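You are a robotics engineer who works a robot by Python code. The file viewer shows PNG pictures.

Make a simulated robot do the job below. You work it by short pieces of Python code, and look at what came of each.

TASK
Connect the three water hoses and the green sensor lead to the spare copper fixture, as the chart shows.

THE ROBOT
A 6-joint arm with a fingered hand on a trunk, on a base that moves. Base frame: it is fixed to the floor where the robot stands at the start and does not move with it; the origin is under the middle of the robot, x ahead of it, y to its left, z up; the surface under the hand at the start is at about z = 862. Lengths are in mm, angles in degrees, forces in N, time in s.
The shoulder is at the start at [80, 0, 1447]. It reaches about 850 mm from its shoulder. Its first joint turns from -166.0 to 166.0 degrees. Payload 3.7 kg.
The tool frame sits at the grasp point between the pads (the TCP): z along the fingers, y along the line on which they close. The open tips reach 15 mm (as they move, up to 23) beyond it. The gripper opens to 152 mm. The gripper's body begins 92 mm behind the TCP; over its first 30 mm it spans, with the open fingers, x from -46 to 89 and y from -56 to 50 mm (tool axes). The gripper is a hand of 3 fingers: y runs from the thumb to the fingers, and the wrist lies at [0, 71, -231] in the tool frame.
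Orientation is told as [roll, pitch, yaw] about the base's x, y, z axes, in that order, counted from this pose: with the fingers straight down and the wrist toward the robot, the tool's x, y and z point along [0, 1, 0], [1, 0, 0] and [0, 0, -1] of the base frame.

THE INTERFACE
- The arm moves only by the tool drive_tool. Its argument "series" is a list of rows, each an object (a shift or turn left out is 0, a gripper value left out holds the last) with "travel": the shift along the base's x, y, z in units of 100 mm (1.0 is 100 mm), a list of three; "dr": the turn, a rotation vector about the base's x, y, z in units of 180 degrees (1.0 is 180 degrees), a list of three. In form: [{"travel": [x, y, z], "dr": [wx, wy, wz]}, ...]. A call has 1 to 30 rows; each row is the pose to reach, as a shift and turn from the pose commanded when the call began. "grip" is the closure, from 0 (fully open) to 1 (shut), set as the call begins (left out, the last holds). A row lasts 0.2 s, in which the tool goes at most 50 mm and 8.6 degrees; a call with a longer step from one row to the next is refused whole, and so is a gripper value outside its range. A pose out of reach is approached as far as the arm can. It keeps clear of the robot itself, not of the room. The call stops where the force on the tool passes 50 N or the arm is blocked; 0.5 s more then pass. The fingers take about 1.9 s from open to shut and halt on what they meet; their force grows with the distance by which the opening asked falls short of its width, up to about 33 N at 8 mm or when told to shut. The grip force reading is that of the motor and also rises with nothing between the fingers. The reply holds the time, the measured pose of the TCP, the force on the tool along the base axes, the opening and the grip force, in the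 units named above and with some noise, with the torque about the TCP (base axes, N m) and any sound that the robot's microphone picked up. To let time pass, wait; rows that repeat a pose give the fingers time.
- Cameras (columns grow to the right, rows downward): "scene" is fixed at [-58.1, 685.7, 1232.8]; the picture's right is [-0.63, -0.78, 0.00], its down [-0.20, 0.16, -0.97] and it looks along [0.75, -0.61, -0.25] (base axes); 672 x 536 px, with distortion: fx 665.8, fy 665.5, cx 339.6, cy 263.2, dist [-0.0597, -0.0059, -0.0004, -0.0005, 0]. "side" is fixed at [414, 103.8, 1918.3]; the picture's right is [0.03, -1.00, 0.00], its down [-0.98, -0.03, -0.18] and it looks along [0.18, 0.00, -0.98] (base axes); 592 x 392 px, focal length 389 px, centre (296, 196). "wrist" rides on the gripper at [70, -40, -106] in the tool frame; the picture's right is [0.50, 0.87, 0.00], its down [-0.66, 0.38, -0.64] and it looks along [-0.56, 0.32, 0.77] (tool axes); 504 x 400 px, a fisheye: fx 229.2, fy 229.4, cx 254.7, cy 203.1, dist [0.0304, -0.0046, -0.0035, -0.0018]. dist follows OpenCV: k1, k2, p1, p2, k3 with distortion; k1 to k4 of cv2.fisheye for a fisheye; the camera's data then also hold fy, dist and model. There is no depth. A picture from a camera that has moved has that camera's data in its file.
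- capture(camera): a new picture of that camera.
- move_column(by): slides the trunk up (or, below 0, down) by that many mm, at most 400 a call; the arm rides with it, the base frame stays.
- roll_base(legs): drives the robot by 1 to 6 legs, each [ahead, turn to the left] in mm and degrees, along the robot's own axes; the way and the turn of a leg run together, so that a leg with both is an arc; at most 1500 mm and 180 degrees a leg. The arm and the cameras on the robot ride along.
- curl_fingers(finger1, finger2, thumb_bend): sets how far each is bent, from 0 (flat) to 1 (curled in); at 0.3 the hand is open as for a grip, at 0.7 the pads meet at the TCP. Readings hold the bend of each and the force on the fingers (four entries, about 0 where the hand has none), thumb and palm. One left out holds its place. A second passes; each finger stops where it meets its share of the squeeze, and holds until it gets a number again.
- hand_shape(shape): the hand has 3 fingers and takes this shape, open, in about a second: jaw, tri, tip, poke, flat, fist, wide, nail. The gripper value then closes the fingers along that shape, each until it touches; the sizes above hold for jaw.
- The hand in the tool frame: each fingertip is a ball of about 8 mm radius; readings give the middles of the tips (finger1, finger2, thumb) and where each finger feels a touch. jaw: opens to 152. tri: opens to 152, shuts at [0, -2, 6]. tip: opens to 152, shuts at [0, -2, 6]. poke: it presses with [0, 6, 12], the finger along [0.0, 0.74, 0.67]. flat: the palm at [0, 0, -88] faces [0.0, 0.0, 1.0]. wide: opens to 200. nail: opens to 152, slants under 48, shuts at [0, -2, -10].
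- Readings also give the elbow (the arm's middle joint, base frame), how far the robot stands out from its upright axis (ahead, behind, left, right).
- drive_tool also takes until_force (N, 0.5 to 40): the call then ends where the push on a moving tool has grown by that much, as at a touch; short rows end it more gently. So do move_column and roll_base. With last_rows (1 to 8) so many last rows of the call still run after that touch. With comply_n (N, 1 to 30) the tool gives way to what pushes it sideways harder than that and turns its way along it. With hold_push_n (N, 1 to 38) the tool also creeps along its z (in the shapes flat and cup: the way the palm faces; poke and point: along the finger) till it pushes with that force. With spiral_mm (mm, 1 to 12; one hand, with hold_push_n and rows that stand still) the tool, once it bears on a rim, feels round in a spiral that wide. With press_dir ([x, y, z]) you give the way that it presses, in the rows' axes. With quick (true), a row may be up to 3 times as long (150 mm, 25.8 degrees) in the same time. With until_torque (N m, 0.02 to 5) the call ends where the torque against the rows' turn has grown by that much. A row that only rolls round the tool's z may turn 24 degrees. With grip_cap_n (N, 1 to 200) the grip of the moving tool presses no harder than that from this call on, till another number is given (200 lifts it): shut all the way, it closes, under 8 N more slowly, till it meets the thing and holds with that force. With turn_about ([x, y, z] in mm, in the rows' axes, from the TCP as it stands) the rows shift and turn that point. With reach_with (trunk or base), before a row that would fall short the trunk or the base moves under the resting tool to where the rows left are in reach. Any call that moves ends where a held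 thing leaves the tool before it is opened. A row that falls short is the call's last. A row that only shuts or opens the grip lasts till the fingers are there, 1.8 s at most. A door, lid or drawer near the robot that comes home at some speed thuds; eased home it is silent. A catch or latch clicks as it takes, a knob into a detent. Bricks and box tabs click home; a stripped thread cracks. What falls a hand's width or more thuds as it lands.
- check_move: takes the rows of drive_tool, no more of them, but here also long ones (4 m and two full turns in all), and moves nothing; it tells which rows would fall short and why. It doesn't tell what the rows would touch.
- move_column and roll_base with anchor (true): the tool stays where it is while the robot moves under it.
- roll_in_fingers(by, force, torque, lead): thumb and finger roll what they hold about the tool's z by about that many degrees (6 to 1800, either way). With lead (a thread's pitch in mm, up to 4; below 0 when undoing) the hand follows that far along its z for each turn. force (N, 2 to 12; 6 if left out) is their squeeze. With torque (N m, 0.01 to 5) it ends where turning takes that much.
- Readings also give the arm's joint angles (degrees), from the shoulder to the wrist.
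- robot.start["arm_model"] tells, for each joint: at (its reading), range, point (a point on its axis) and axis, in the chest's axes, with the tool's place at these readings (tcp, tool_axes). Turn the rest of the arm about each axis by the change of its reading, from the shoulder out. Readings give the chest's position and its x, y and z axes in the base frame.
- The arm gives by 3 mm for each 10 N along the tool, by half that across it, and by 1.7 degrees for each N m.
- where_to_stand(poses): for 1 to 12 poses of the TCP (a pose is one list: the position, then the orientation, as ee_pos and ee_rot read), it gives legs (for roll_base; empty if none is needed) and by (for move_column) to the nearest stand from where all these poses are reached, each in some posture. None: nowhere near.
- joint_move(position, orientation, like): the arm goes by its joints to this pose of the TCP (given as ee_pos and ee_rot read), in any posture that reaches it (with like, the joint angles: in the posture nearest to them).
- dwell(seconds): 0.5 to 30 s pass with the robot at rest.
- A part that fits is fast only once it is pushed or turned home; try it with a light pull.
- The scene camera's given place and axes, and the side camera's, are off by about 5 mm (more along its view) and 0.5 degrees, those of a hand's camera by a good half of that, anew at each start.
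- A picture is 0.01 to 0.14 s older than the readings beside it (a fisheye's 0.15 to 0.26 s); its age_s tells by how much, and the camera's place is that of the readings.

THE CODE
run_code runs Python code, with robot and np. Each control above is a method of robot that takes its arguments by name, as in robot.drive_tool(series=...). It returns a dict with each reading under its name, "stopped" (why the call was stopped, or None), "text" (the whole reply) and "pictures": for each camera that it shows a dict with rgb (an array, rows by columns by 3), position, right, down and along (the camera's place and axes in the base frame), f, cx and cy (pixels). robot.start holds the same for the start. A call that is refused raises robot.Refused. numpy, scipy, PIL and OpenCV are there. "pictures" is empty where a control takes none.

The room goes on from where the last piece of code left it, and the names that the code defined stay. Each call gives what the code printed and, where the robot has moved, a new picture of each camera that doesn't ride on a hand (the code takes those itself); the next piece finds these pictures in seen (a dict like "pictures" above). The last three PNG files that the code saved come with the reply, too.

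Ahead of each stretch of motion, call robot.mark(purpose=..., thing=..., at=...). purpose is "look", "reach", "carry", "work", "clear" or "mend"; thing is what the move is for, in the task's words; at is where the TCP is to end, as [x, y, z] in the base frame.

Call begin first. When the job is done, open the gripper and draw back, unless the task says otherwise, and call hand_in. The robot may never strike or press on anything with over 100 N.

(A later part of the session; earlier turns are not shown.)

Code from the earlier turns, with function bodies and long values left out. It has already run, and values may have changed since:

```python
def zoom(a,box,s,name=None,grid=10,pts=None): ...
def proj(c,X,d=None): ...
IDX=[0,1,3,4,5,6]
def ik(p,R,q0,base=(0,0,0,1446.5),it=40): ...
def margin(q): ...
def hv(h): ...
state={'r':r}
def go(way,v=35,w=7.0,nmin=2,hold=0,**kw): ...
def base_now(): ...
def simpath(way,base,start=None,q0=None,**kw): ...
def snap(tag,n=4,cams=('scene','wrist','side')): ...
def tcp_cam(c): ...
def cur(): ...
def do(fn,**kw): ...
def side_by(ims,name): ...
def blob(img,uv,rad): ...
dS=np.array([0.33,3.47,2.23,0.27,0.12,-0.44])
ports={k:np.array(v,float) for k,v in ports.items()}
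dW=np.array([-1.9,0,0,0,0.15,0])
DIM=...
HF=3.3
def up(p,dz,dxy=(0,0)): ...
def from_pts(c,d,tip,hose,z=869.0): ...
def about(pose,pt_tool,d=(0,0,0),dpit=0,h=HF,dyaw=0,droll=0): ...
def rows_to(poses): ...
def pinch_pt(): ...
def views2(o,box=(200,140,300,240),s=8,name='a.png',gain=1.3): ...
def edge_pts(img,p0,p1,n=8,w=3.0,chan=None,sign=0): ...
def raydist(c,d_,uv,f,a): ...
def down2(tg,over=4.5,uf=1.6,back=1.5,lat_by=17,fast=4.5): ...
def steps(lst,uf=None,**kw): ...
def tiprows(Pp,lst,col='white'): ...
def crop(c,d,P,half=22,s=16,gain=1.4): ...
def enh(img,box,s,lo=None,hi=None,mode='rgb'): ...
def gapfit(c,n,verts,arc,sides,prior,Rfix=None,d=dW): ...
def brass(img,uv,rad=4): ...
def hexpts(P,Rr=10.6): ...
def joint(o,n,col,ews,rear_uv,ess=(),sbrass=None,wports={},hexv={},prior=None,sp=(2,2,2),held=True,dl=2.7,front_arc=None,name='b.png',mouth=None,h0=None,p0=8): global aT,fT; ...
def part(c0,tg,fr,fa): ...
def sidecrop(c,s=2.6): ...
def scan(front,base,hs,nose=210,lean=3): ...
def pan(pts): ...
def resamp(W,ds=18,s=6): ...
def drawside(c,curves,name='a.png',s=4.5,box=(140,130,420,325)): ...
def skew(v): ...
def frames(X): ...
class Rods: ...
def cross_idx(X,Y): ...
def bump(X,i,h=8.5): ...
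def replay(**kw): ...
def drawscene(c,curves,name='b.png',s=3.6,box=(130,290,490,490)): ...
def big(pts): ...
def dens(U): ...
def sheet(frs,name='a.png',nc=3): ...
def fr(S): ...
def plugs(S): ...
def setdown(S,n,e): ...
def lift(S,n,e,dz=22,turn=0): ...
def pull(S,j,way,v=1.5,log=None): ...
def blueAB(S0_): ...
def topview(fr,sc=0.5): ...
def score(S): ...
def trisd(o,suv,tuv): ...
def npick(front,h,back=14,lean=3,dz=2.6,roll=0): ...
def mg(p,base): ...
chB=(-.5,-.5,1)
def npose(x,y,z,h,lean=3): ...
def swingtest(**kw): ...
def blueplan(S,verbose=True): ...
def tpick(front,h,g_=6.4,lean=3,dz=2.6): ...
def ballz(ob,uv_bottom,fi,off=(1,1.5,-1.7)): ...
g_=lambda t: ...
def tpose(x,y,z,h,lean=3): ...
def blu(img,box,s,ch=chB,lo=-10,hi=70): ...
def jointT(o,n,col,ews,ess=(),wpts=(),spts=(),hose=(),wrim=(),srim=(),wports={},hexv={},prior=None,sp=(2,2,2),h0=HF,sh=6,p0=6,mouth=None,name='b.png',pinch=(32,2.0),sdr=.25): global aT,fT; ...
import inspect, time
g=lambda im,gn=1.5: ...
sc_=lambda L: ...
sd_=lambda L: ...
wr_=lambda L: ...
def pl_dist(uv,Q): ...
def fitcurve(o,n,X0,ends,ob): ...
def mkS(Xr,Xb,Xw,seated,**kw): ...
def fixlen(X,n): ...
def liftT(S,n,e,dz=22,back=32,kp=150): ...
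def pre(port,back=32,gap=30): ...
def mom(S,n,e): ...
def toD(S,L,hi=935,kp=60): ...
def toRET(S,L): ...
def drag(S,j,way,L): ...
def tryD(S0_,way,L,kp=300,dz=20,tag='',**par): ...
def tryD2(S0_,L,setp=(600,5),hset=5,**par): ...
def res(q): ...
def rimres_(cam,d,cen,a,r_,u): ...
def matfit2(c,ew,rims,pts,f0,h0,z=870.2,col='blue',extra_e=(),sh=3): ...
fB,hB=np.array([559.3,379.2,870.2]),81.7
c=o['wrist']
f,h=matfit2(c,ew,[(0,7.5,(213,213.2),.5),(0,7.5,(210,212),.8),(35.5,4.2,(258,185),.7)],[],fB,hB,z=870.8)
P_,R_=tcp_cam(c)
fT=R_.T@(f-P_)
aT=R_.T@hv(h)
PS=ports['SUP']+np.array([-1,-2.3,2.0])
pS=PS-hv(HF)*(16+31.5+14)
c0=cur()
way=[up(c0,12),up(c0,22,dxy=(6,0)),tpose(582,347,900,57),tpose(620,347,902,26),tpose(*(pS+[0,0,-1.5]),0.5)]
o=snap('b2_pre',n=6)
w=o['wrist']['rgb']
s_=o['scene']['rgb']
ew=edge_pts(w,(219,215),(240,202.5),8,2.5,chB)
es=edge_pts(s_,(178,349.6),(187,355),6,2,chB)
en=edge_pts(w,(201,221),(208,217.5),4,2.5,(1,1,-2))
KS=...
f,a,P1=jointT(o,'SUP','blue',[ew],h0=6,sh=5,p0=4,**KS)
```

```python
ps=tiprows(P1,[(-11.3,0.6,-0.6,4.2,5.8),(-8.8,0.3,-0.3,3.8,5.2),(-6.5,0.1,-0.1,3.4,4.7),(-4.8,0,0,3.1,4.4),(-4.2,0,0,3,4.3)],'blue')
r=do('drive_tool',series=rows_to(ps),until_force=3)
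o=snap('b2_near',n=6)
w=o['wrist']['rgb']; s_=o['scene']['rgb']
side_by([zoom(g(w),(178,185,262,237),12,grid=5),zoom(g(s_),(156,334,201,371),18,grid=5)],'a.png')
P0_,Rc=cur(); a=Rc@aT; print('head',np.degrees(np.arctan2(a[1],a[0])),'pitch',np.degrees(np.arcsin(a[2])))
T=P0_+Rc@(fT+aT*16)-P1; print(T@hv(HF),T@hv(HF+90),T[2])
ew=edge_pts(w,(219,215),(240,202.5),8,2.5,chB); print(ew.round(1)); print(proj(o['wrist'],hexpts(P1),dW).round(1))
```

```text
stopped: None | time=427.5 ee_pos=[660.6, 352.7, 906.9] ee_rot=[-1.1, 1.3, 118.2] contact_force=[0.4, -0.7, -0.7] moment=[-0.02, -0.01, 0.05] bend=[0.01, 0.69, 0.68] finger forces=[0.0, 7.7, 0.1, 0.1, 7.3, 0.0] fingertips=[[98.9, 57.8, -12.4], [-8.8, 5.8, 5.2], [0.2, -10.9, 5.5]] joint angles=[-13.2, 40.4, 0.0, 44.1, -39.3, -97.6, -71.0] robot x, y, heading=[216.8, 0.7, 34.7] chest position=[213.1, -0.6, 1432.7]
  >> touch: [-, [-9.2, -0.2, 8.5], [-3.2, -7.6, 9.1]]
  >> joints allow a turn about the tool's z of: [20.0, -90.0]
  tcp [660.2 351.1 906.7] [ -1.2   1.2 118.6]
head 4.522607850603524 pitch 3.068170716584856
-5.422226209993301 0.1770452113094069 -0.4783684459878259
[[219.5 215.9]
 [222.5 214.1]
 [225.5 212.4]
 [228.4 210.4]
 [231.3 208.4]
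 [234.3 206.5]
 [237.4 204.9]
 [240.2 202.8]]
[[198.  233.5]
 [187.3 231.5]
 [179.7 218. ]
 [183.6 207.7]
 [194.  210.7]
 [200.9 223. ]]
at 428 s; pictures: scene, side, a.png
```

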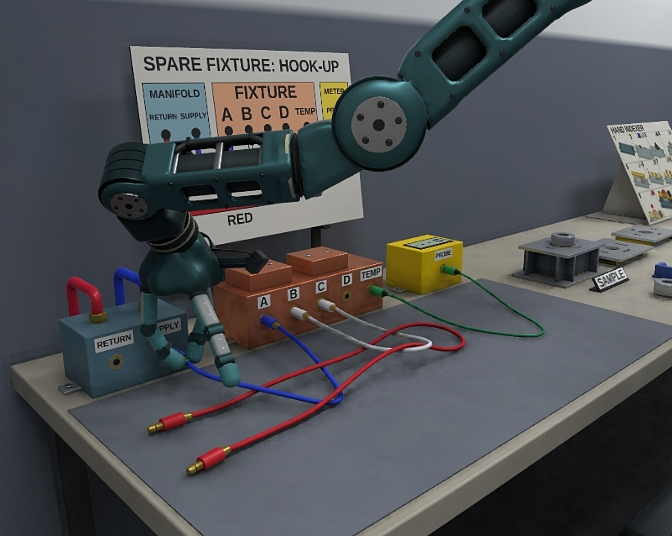

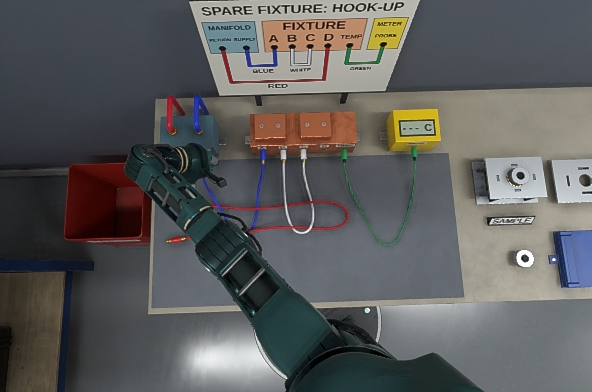

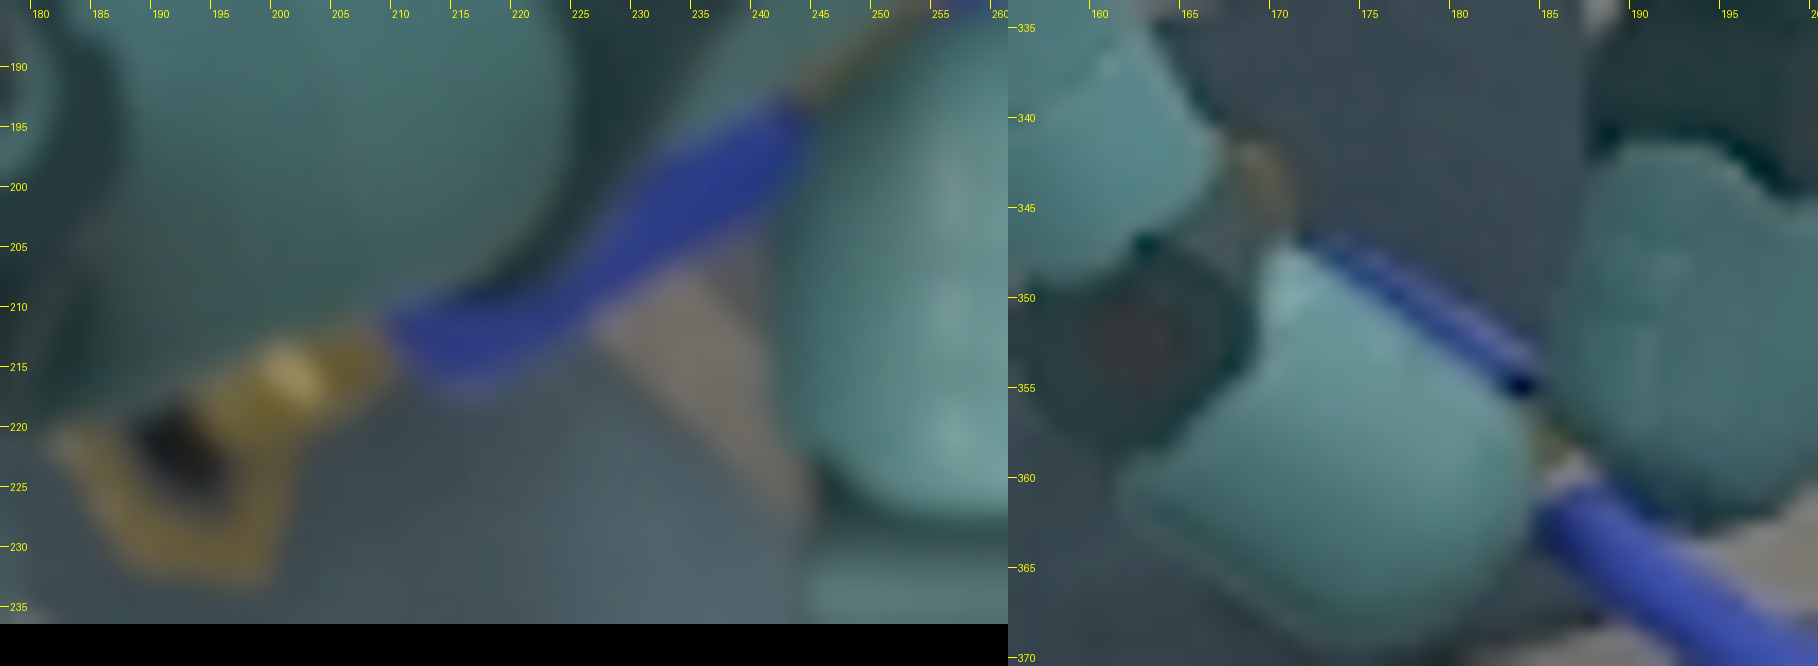

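```python
ps=tiprows(P1,[(-3.8,0.2,-0.3,2.6,4.2),(-2.2,0.2,-0.2,2,3.9),(-0.7,0.2,-0.1,1.4,3.6),(0.8,0.2,-0.1,0.9,3.4),(2.2,0.2,-0.1,0.5,3.3),(3.4,0.2,-0.1,0.3,3.3),(4.4,0.2,-0.1,0.3,3.3)],'blue')
robot.mark(purpose='work',thing='blue hose plug into SUPPLY',at=ps[-1][0].round(0).tolist())
r=do('drive_tool',series=rows_to(ps),until_force=3.5)
o=snap('b2_in',n=6)
w=o['wrist']['rgb']; s_=o['scene']['rgb']
side_by([zoom(g(w),(178,185,262,237),12,grid=5),zoom(g(s_),(152,330,197,367),18,grid=5)],'a.png')
def tipnow(P,col='blue'):
    P0_,Rc=cur(); a=Rc@aT; T=P0_+Rc@(fT+aT*DIM[col]['n'])-P; E=P0_+Rc@(fT-aT*31)-P
    print('head %.1f pitch %.1f'%(np.degrees(np.arctan2(a[1],a[0])),np.degrees(np.arcsin(a[2]))),'tip',np.round([T@hv(HF),T@hv(HF+90),T[2]],1),'tail',np.round([E@hv(HF+90),E[2]],1))
tipnow(P1)
```

```text
stopped: None | time=429.3 ee_pos=[670.6, 354.9, 910.3] ee_rot=[1.2, -0.1, 116.7] contact_force=[-2.2, 0.6, -0.3] moment=[0.0, 0.03, 0.02] bend=[0.01, 0.69, 0.68] finger forces=[0.1, 8.5, 0.0, 0.0, 7.5, 0.0] fingertips=[[98.9, 57.8, -12.4], [-8.8, 5.8, 5.2], [0.2, -10.9, 5.5]] joint angles=[-11.5, 45.8, 0.0, 34.3, -37.0, -95.2, -69.7] robot x, y, heading=[216.8, 0.7, 34.7] chest position=[212.5, -0.8, 1432.7]
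  >> touch: [-, [-9.7, 0.0, 8.0], [-2.8, -5.7, 8.2]]
  >> joints allow a turn about the tool's z of: [0.0, -90.0]
  tcp [668.5 352.9 910.2] [  1.2  -0.4 117.1]
head 3.0 pitch 0.3 tip [2.5 0.1 0.4] tail [0.3 0.2]
at 429 s; pictures: scene, side, a.png
```

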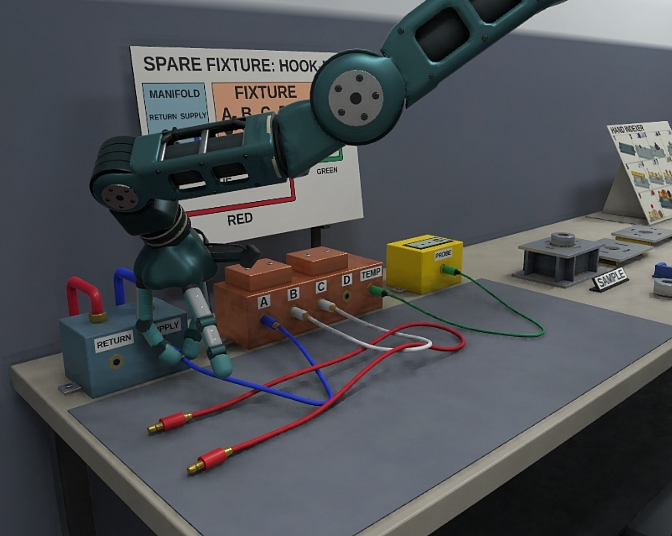

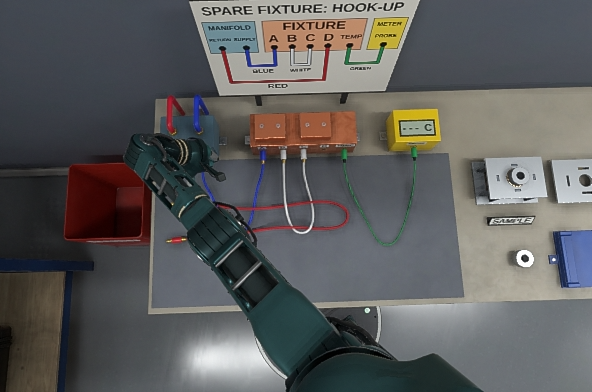

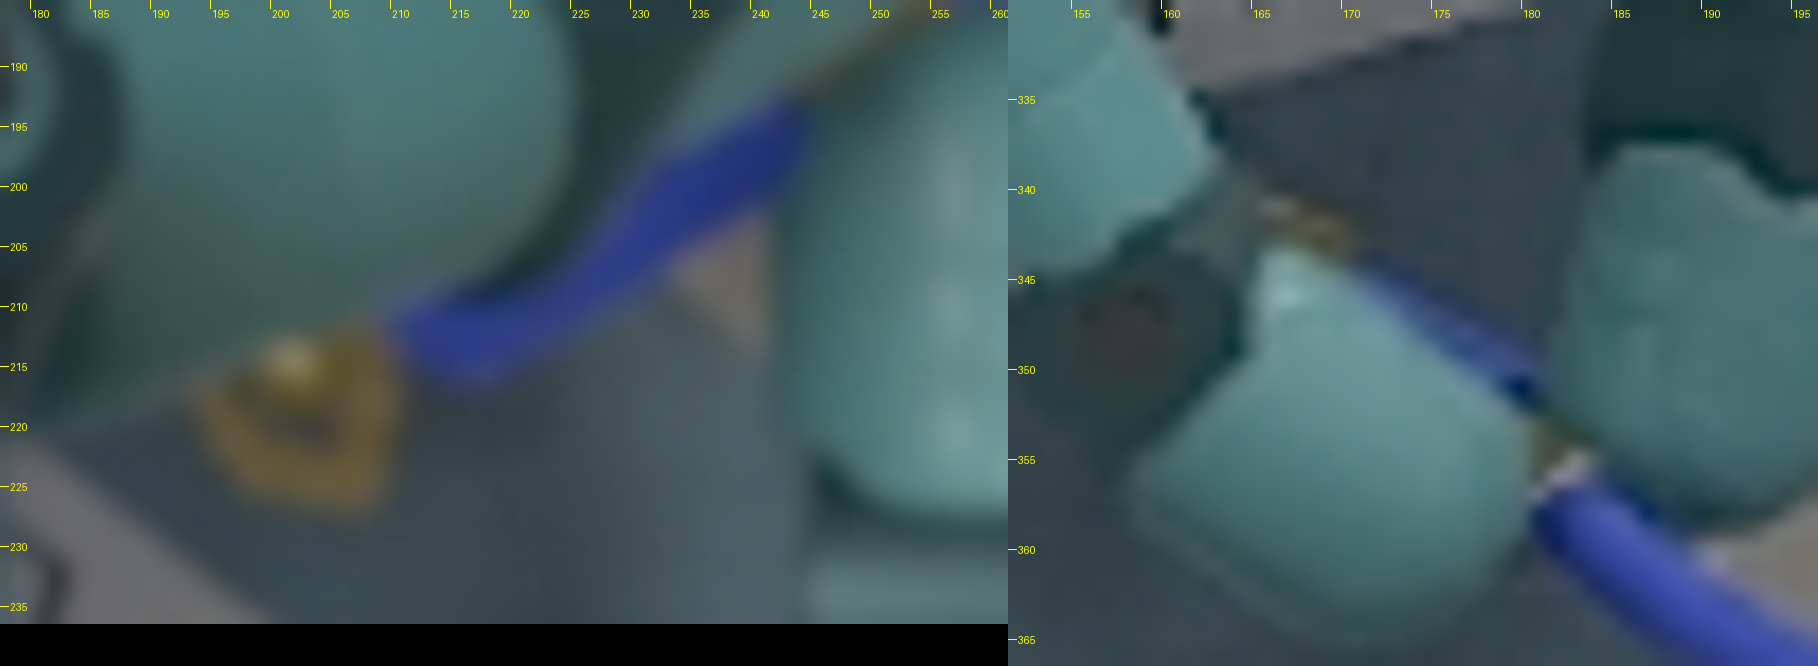

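```python
c0=cur(); pp=pinch_pt()+[0,0,2]
def stepposes(lst): return [about(c0,pp,d=hv(HF)*t[0]+hv(HF+90)*t[1]+np.array([0,0,t[2]]),dpit=t[3] if len(t)>3 else 0,dyaw=t[4] if len(t)>4 else 0) for t in lst]
lst=[(4,0,0.5),(8,0.2,1),(12,.5,1.4),(16,1,1.6),(20,1.5,1.6),(24,2,1.6)]
q=np.array(state['r']['joint angles'])[IDX]
for p in stepposes(lst):
    q,e=ik(p[0],p[1],q,base_now()); print(q.round(0),round(e,2),margin(q).round(0))
print(robot.check_move(series=rows_to(stepposes(lst)))['text'][:600])
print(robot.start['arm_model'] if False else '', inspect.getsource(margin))
```

```text
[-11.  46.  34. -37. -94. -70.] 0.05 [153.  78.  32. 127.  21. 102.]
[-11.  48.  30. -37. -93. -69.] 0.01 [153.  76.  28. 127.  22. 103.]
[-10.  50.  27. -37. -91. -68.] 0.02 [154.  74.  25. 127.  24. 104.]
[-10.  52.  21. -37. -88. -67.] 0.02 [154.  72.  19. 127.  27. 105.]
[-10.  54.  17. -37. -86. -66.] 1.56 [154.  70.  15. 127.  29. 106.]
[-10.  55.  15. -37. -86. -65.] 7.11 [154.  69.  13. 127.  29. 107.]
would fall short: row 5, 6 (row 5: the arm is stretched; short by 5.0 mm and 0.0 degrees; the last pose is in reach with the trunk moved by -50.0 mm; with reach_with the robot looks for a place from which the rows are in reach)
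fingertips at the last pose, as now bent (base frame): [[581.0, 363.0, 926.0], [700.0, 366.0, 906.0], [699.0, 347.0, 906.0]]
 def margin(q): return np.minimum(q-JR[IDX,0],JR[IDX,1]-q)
at 429 s; pictures: scene, side
```

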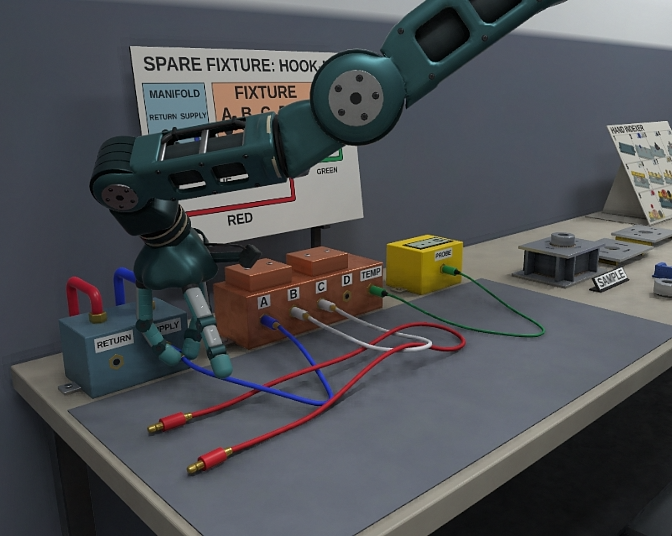

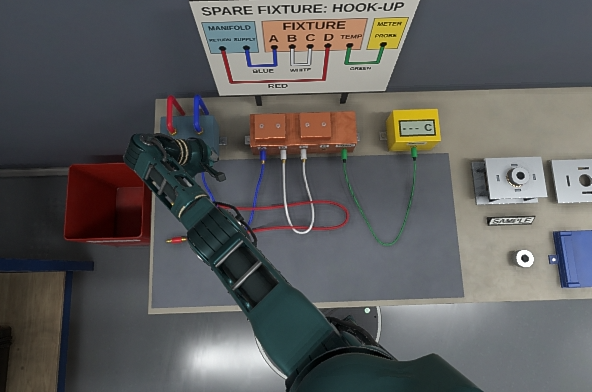

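```python
lst=[(2,0,0.3,0.7),(4,0,0.5,1.4),(6,0.1,0.8,2.1),(8,0.2,1.0,2.8),(10,.3,1.2,3.4),(12,.5,1.3,4)]
q=np.array(state['r']['joint angles'])[IDX]
for p in stepposes(lst+[(22,2,1.5,4.5),(26,2,1.5,4.5)]):
    q,e=ik(p[0],p[1],q,base_now()); print(q.round(0),round(e,2),margin(q).round(0))
print(robot.check_move(series=rows_to(stepposes(lst+[(22,2,1.5,4.5),(25,2,1.5,4.5)])))['text'][:300])
robot.mark(purpose='work',thing='push blue hose plug home in SUPPLY',at=(cur()[0]+hv(HF)*15).round(0).tolist())
r=steps(lst)
o=snap('b2_push1',n=6)
w=o['wrist']['rgb']; s_=o['scene']['rgb']
side_by([zoom(g(w),(185,170,275,237),11,grid=5),zoom(g(s_),(150,328,195,365),18,grid=5)],'a.png'); tipnow(P1)
```

```text
[-11.  45.  36. -37. -95. -70.] 0.0 [153.  79.  34. 127.  20. 102.]
[-11.  45.  37. -38. -95. -70.] 0.02 [153.  79.  35. 126.  20. 102.]
[-12.  44.  37. -38. -95. -70.] 0.02 [152.  80.  35. 126.  20. 102.]
[-12.  44.  38. -39. -95. -69.] 0.02 [152.  80.  36. 125.  20. 103.]
[-12.  44.  38. -39. -95. -69.] 0.01 [152.  80.  36. 125.  20. 103.]
[-12.  44.  38. -39. -94. -69.] 0.02 [152.  80.  36. 125.  21. 103.]
[-11.  47.  31. -40. -91. -67.] 0.03 [153.  77.  29. 124.  24. 105.]
[-11.  49.  28. -40. -90. -66.] 0.01 [153.  75.  26. 124.  25. 106.]
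every row is in reach
fingertips at the last pose, as now bent (base frame): [[580.0, 363.0, 917.0], [701.0, 366.0, 906.0], [700.0, 347.0, 906.0]]
stopped: None | time=431.0 ee_pos=[675.9, 354.3, 910.4] ee_rot=[-1.8, 1.4, 116.9] contact_force=[-10.3, -0.7, 1.5] moment=[-0.04, 0.05, 0.05] bend=[0.01, 0.68, 0.7] finger forces=[0.0, 9.2, 0.0, 0.0, 7.2, 0.0] fingertips=[[98.9, 57.8, -12.4], [-9.1, 4.5, 6.9], [-0.3, -11.5, 7.7]] joint angles=[-12.1, 45.2, 0.0, 34.9, -39.2, -94.1, -67.7] robot x, y, heading=[216.8, 0.7, 34.7] chest position=[210.8, -0.5, 1432.5]
  >> touch: [-, [-11.0, -0.4, 9.5], [-3.1, -5.4, 10.1]]
  >> joints allow a turn about the tool's z of: [10.0, -90.0]
  tcp [675.7 354.3 911.8] [ -1.7   1.3 117.1]
head 3.0 pitch 3.6 tip [10.2  1.1  5.1] tail [1.3 2.2]
at 431 s; pictures: scene, side, a.png
```

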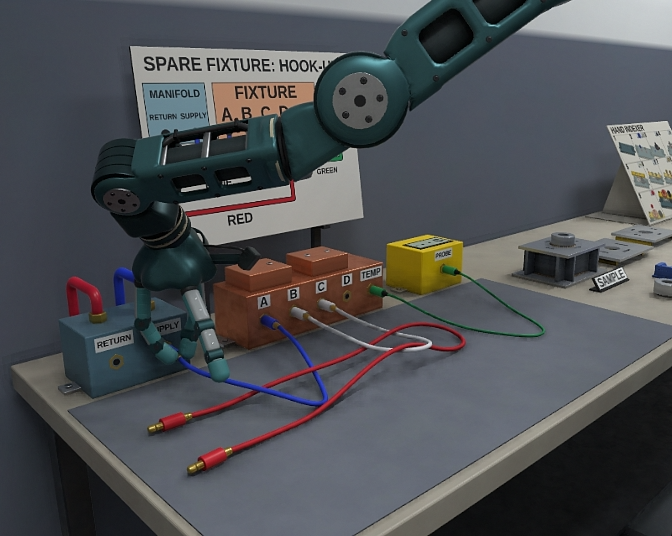

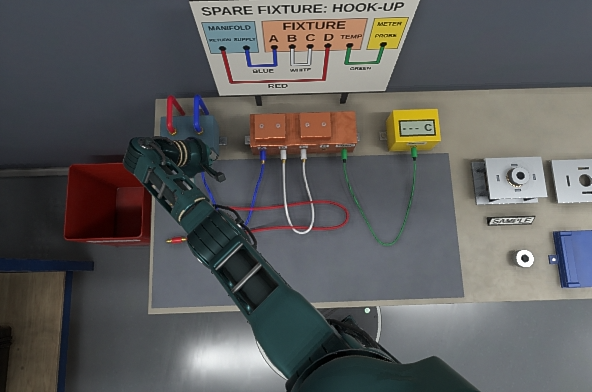

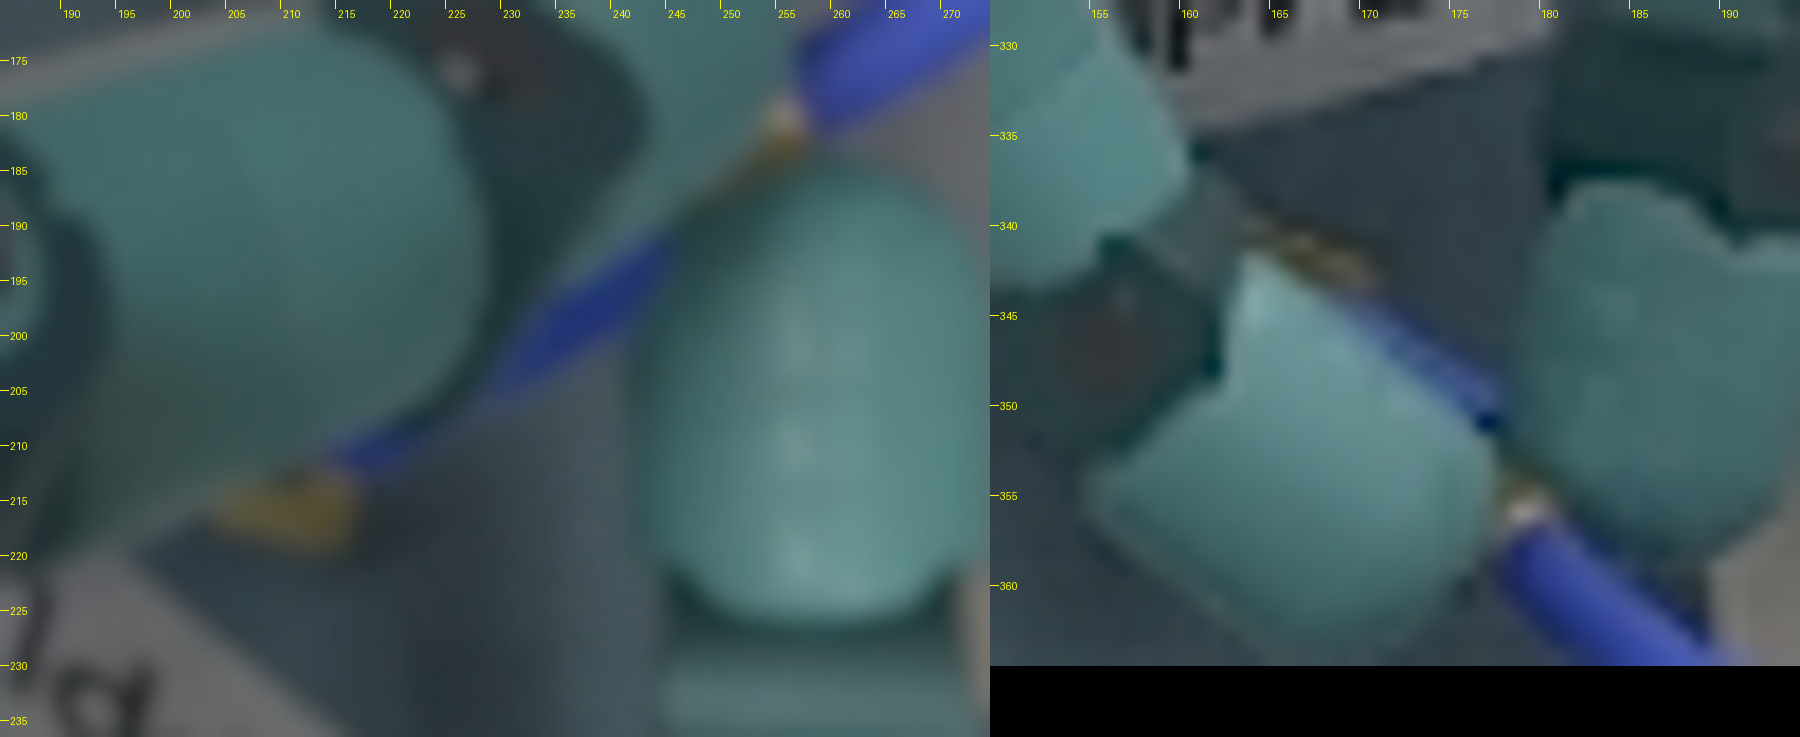

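```python
r=steps([(1.5,-0.2,-0.8),(3.5,-0.3,-1.5),(5.5,-0.3,-2.0),(7.5,-0.2,-2.3),(9.5,0,-2.4,0.3)])
print([l for l in r['text'].split('\n') if 'heard' in l or 'sound' in l])
o=snap('b2_push2',n=6)
w=o['wrist']['rgb']; s_=o['scene']['rgb']
side_by([zoom(g(w),(185,170,275,237),11,grid=5),zoom(g(s_),(150,328,195,365),18,grid=5)],'a.png'); tipnow(P1)
```

```text
stopped: None | time=432.5 ee_pos=[683.0, 356.5, 910.3] ee_rot=[-2.0, 1.4, 117.1] contact_force=[-18.6, -0.8, 6.9] moment=[-0.03, 0.07, 0.05] bend=[0.01, 0.69, 0.68] finger forces=[0.1, 16.5, 0.0, 0.0, 10.0, 0.0] fingertips=[[98.9, 57.8, -12.4], [-7.9, 4.7, 7.0], [-0.1, -10.1, 4.5]] joint angles=[-11.5, 48.1, 0.0, 28.7, -39.3, -90.8, -66.1] robot x, y, heading=[216.8, 0.7, 34.7] chest position=[208.7, -1.5, 1433.3]
  >> touch: [-, [-10.0, -0.1, 9.0], [-4.1, -8.6, 8.4]]
  >> joints allow a turn about the tool's z of: [0.0, -90.0]
  >> heard: snap
  tcp [683.  354.9 909.7] [ -2.1   1.3 117.4]
['heard: snap']
head 3.3 pitch 3.9 tip [17.6  1.6  3.3] tail [1.5 0.1]
at 432 s; pictures: scene, side, a.png
```

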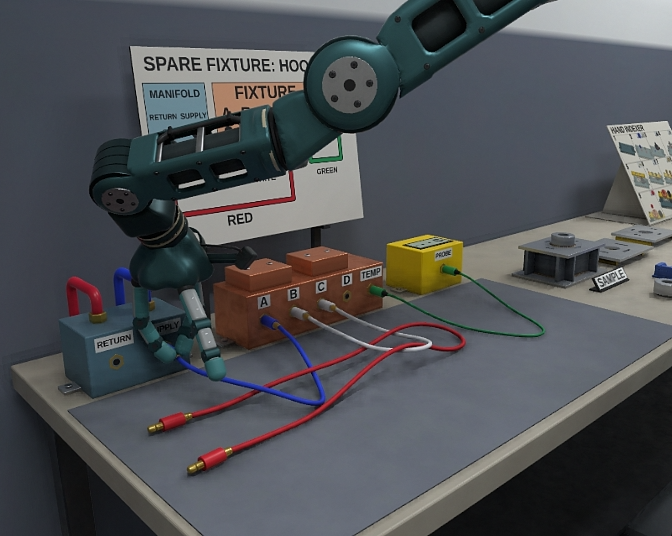

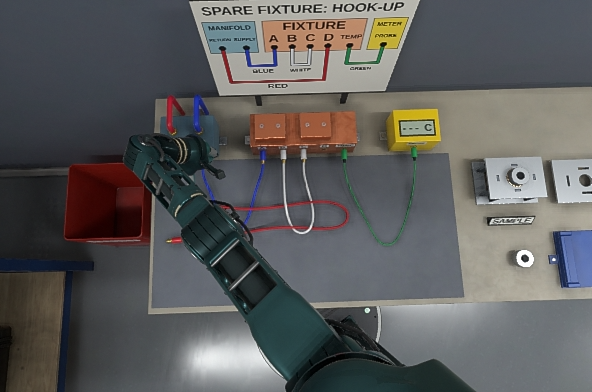

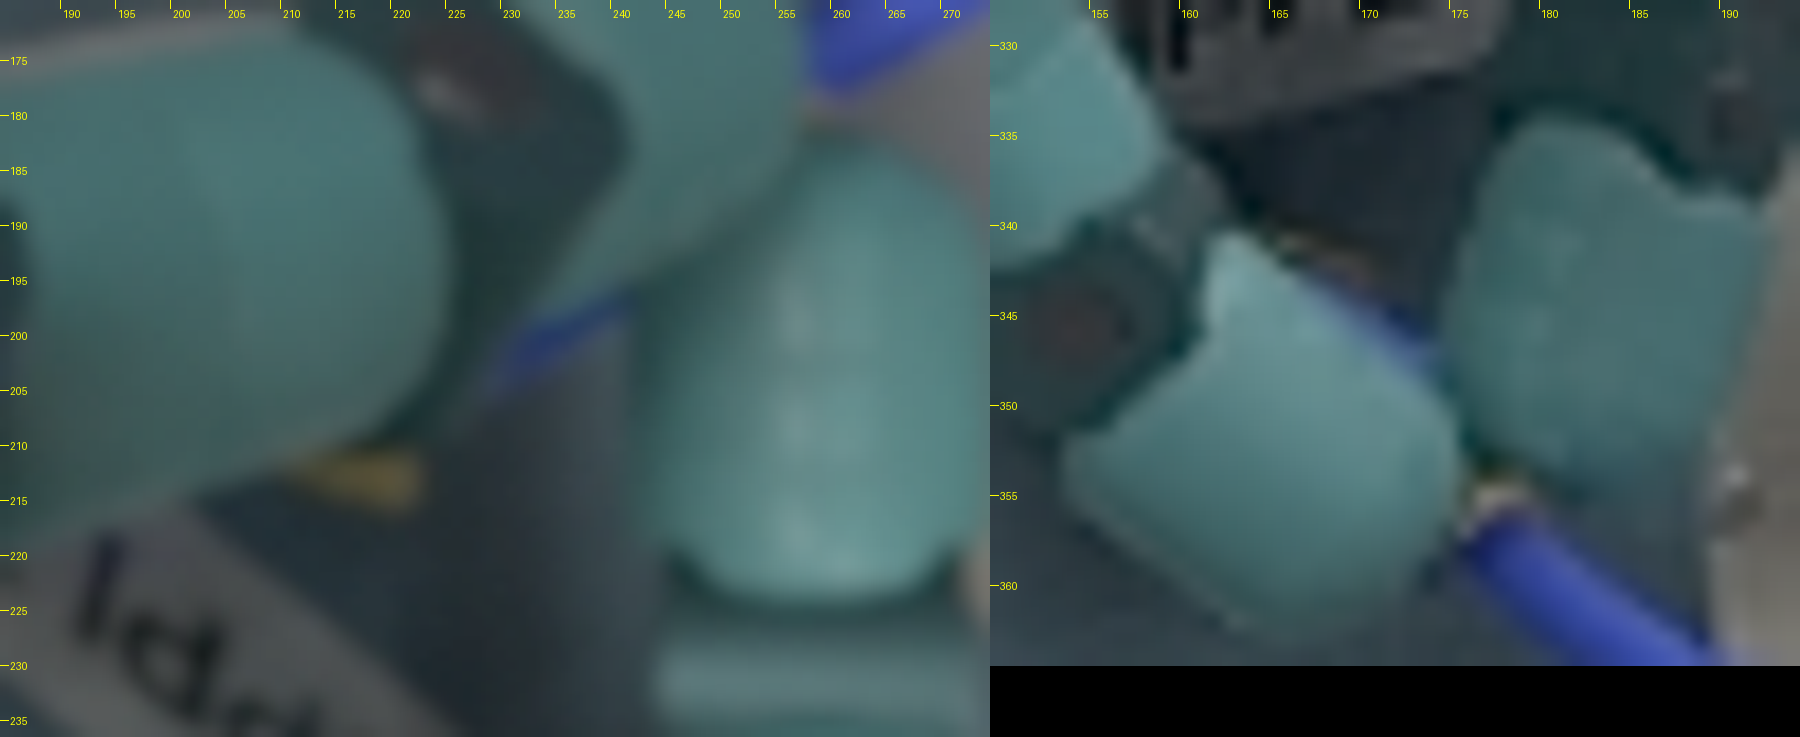

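```python
robot.mark(purpose='work',thing='light pull on blue hose plug in SUPPLY',at=(cur()[0]-hv(HF)*6).round(0).tolist())
r=steps([(-3,0,0),(-6,0,0),(-8.5,0,0),(-10.5,0,0),(-12,0,0),(-12,0,0),(-12,0,0)])
o=snap('b2_pull',n=6)
w=o['wrist']['rgb']; s_=o['scene']['rgb']
side_by([zoom(g(w),(185,170,275,237),11,grid=5),zoom(g(s_),(150,328,195,365),18,grid=5)],'a.png'); tipnow(P1)
```

```text
stopped: None | time=434.4 ee_pos=[681.2, 354.1, 913.1] ee_rot=[-3.1, 1.6, 116.9] contact_force=[-0.4, -0.3, 4.8] mean force=[-0.16, -0.71, 4.36] moment=[0.01, -0.02, 0.01] bend=[0.01, 0.69, 0.7] finger forces=[0.0, 3.2, 0.0, 0.1, 3.3, 0.0] fingertips=[[98.9, 57.8, -12.4], [-8.5, 4.8, 7.2], [0.0, -7.2, 7.6]] joint angles=[-12.0, 43.7, 0.0, 38.7, -39.9, -94.7, -68.3] robot x, y, heading=[216.8, 0.7, 34.7] chest position=[212.3, -0.7, 1433.8]
  >> touch: [-, [-11.5, -0.2, 9.4], [-1.8, -4.1, 12.4]]
  >> joints allow a turn about the tool's z of: [10.0, -90.0]
  tcp [679.9 354.3 913.4] [ -3.2   1.3 117.1]
head 3.0 pitch 4.9 tip [14.5  0.8  7.9] tail [1.1 3.9]
at 434 s; pictures: scene, side, a.png
```

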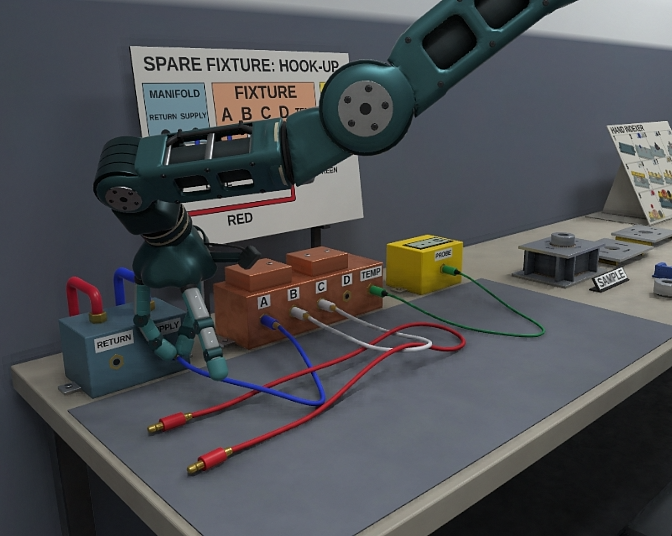

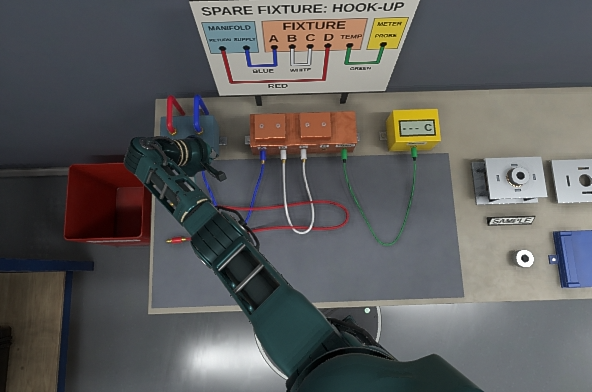

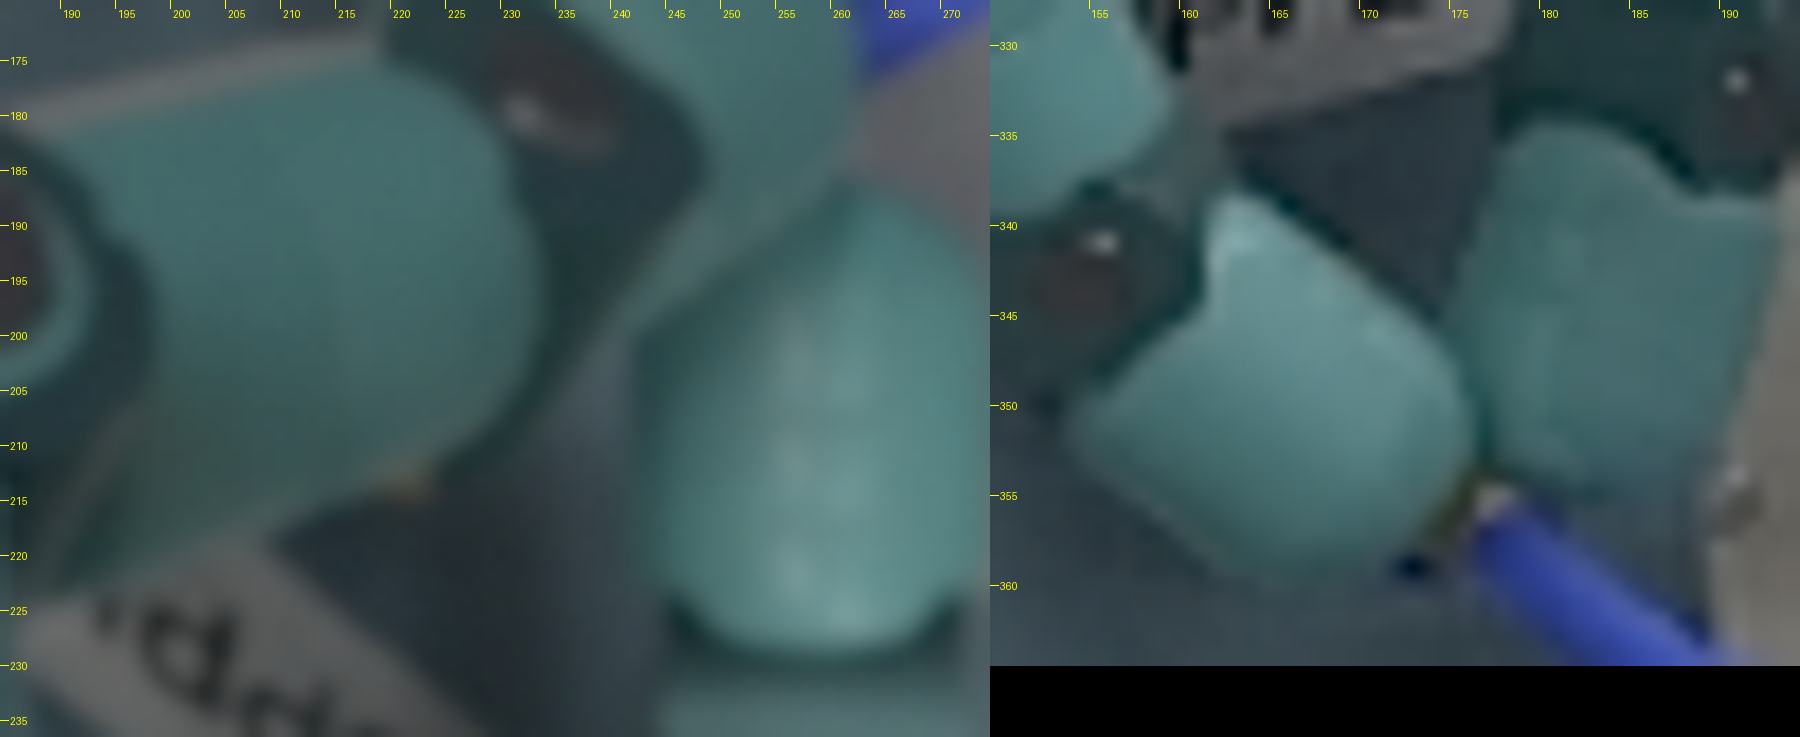

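```python
r=steps([(-1.5,0,-0.4),(-3,0,-0.8),(-4,0,-1.0),(-4,0,-1.0),(-4,0,-1.0)])
o=snap('b2_pull2',n=4)
s2=o['scene']['rgb']
robot.mark(purpose='clear',thing='blue hose plug in SUPPLY',at=(cur()[0]+np.array([-25,0,35])).round(0).tolist())
r=do('curl_fingers',finger2=0.632,thumb_bend=0.632)
o=snap('b2_open',n=6)
side_by([zoom(g(s2),(150,328,195,365),18,grid=5),zoom(g(o['scene']['rgb']),(150,328,195,365),18,grid=5)],'a.png')
zoom(g(o['scene']['rgb'],1.2),(130,300,480,490),5,'b.png',grid=20)
fR1,hR1=from_pts(o['scene'],dS,(149,431),(191.5,416),868.5)
```

```text
stopped: stopped in row 5: the held thing left the tool; the commanded pose is now the measured one | time=436.1 ee_pos=[680.2, 354.3, 912.2] ee_rot=[-3.4, 1.7, 116.6] contact_force=[-1.8, -1.2, 2.8] mean force=[2.63, -1.93, 5.68] moment=[-0.01, -0.01, 0.01] bend=[0.01, 0.69, 0.7] finger forces=[0.1, 2.6, 0.0, 0.1, 2.6, 0.0] fingertips=[[98.9, 57.8, -12.4], [-7.9, 5.3, 8.0], [0.0, -7.2, 7.6]] joint angles=[-12.2, 43.2, 0.0, 39.6, -40.0, -95.1, -68.2] robot x, y, heading=[216.8, 0.7, 34.7] chest position=[212.2, -0.3, 1433.7]
  >> touch: [-, [-8.3, -1.2, 12.1], [-1.8, -3.9, 11.9]]
  >> joints allow a turn about the tool's z of: [10.0, -90.0]
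  >> stopped in row 5: the held thing left the tool; the commanded pose is now the measured one
  tcp [680.7 353.4 911.6] [ -3.4   1.4 117. ]
stopped: None | time=437.1 ee_pos=[678.1, 354.6, 909.9] ee_rot=[-3.1, 1.7, 116.7] contact_force=[0.2, 0.1, -0.9] mean force=[-0.5, -0.13, 0.95] moment=[-0.01, 0.0, 0.02] bend=[0.01, 0.63, 0.63] finger forces=[0.1, 0.0, 0.0, 0.0, 0.0, 0.0] fingertips=[[98.9, 57.8, -12.4], [-19.2, 11.3, 6.6], [0.0, -21.6, 6.8]] joint angles=[-12.2, 43.2, 0.0, 39.2, -39.9, -94.9, -68.0] robot x, y, heading=[216.9, 0.7, 34.7] chest position=[214.4, -1.5, 1433.5]
  tcp [679.7 353.6 912.7] [ -3.3   1.5 117. ]
front [578.1 425.3 868.5] heading 92.1 length 52.1 tip to face 137.1
at 437 s; pictures: scene, side, a.png, b.png
```

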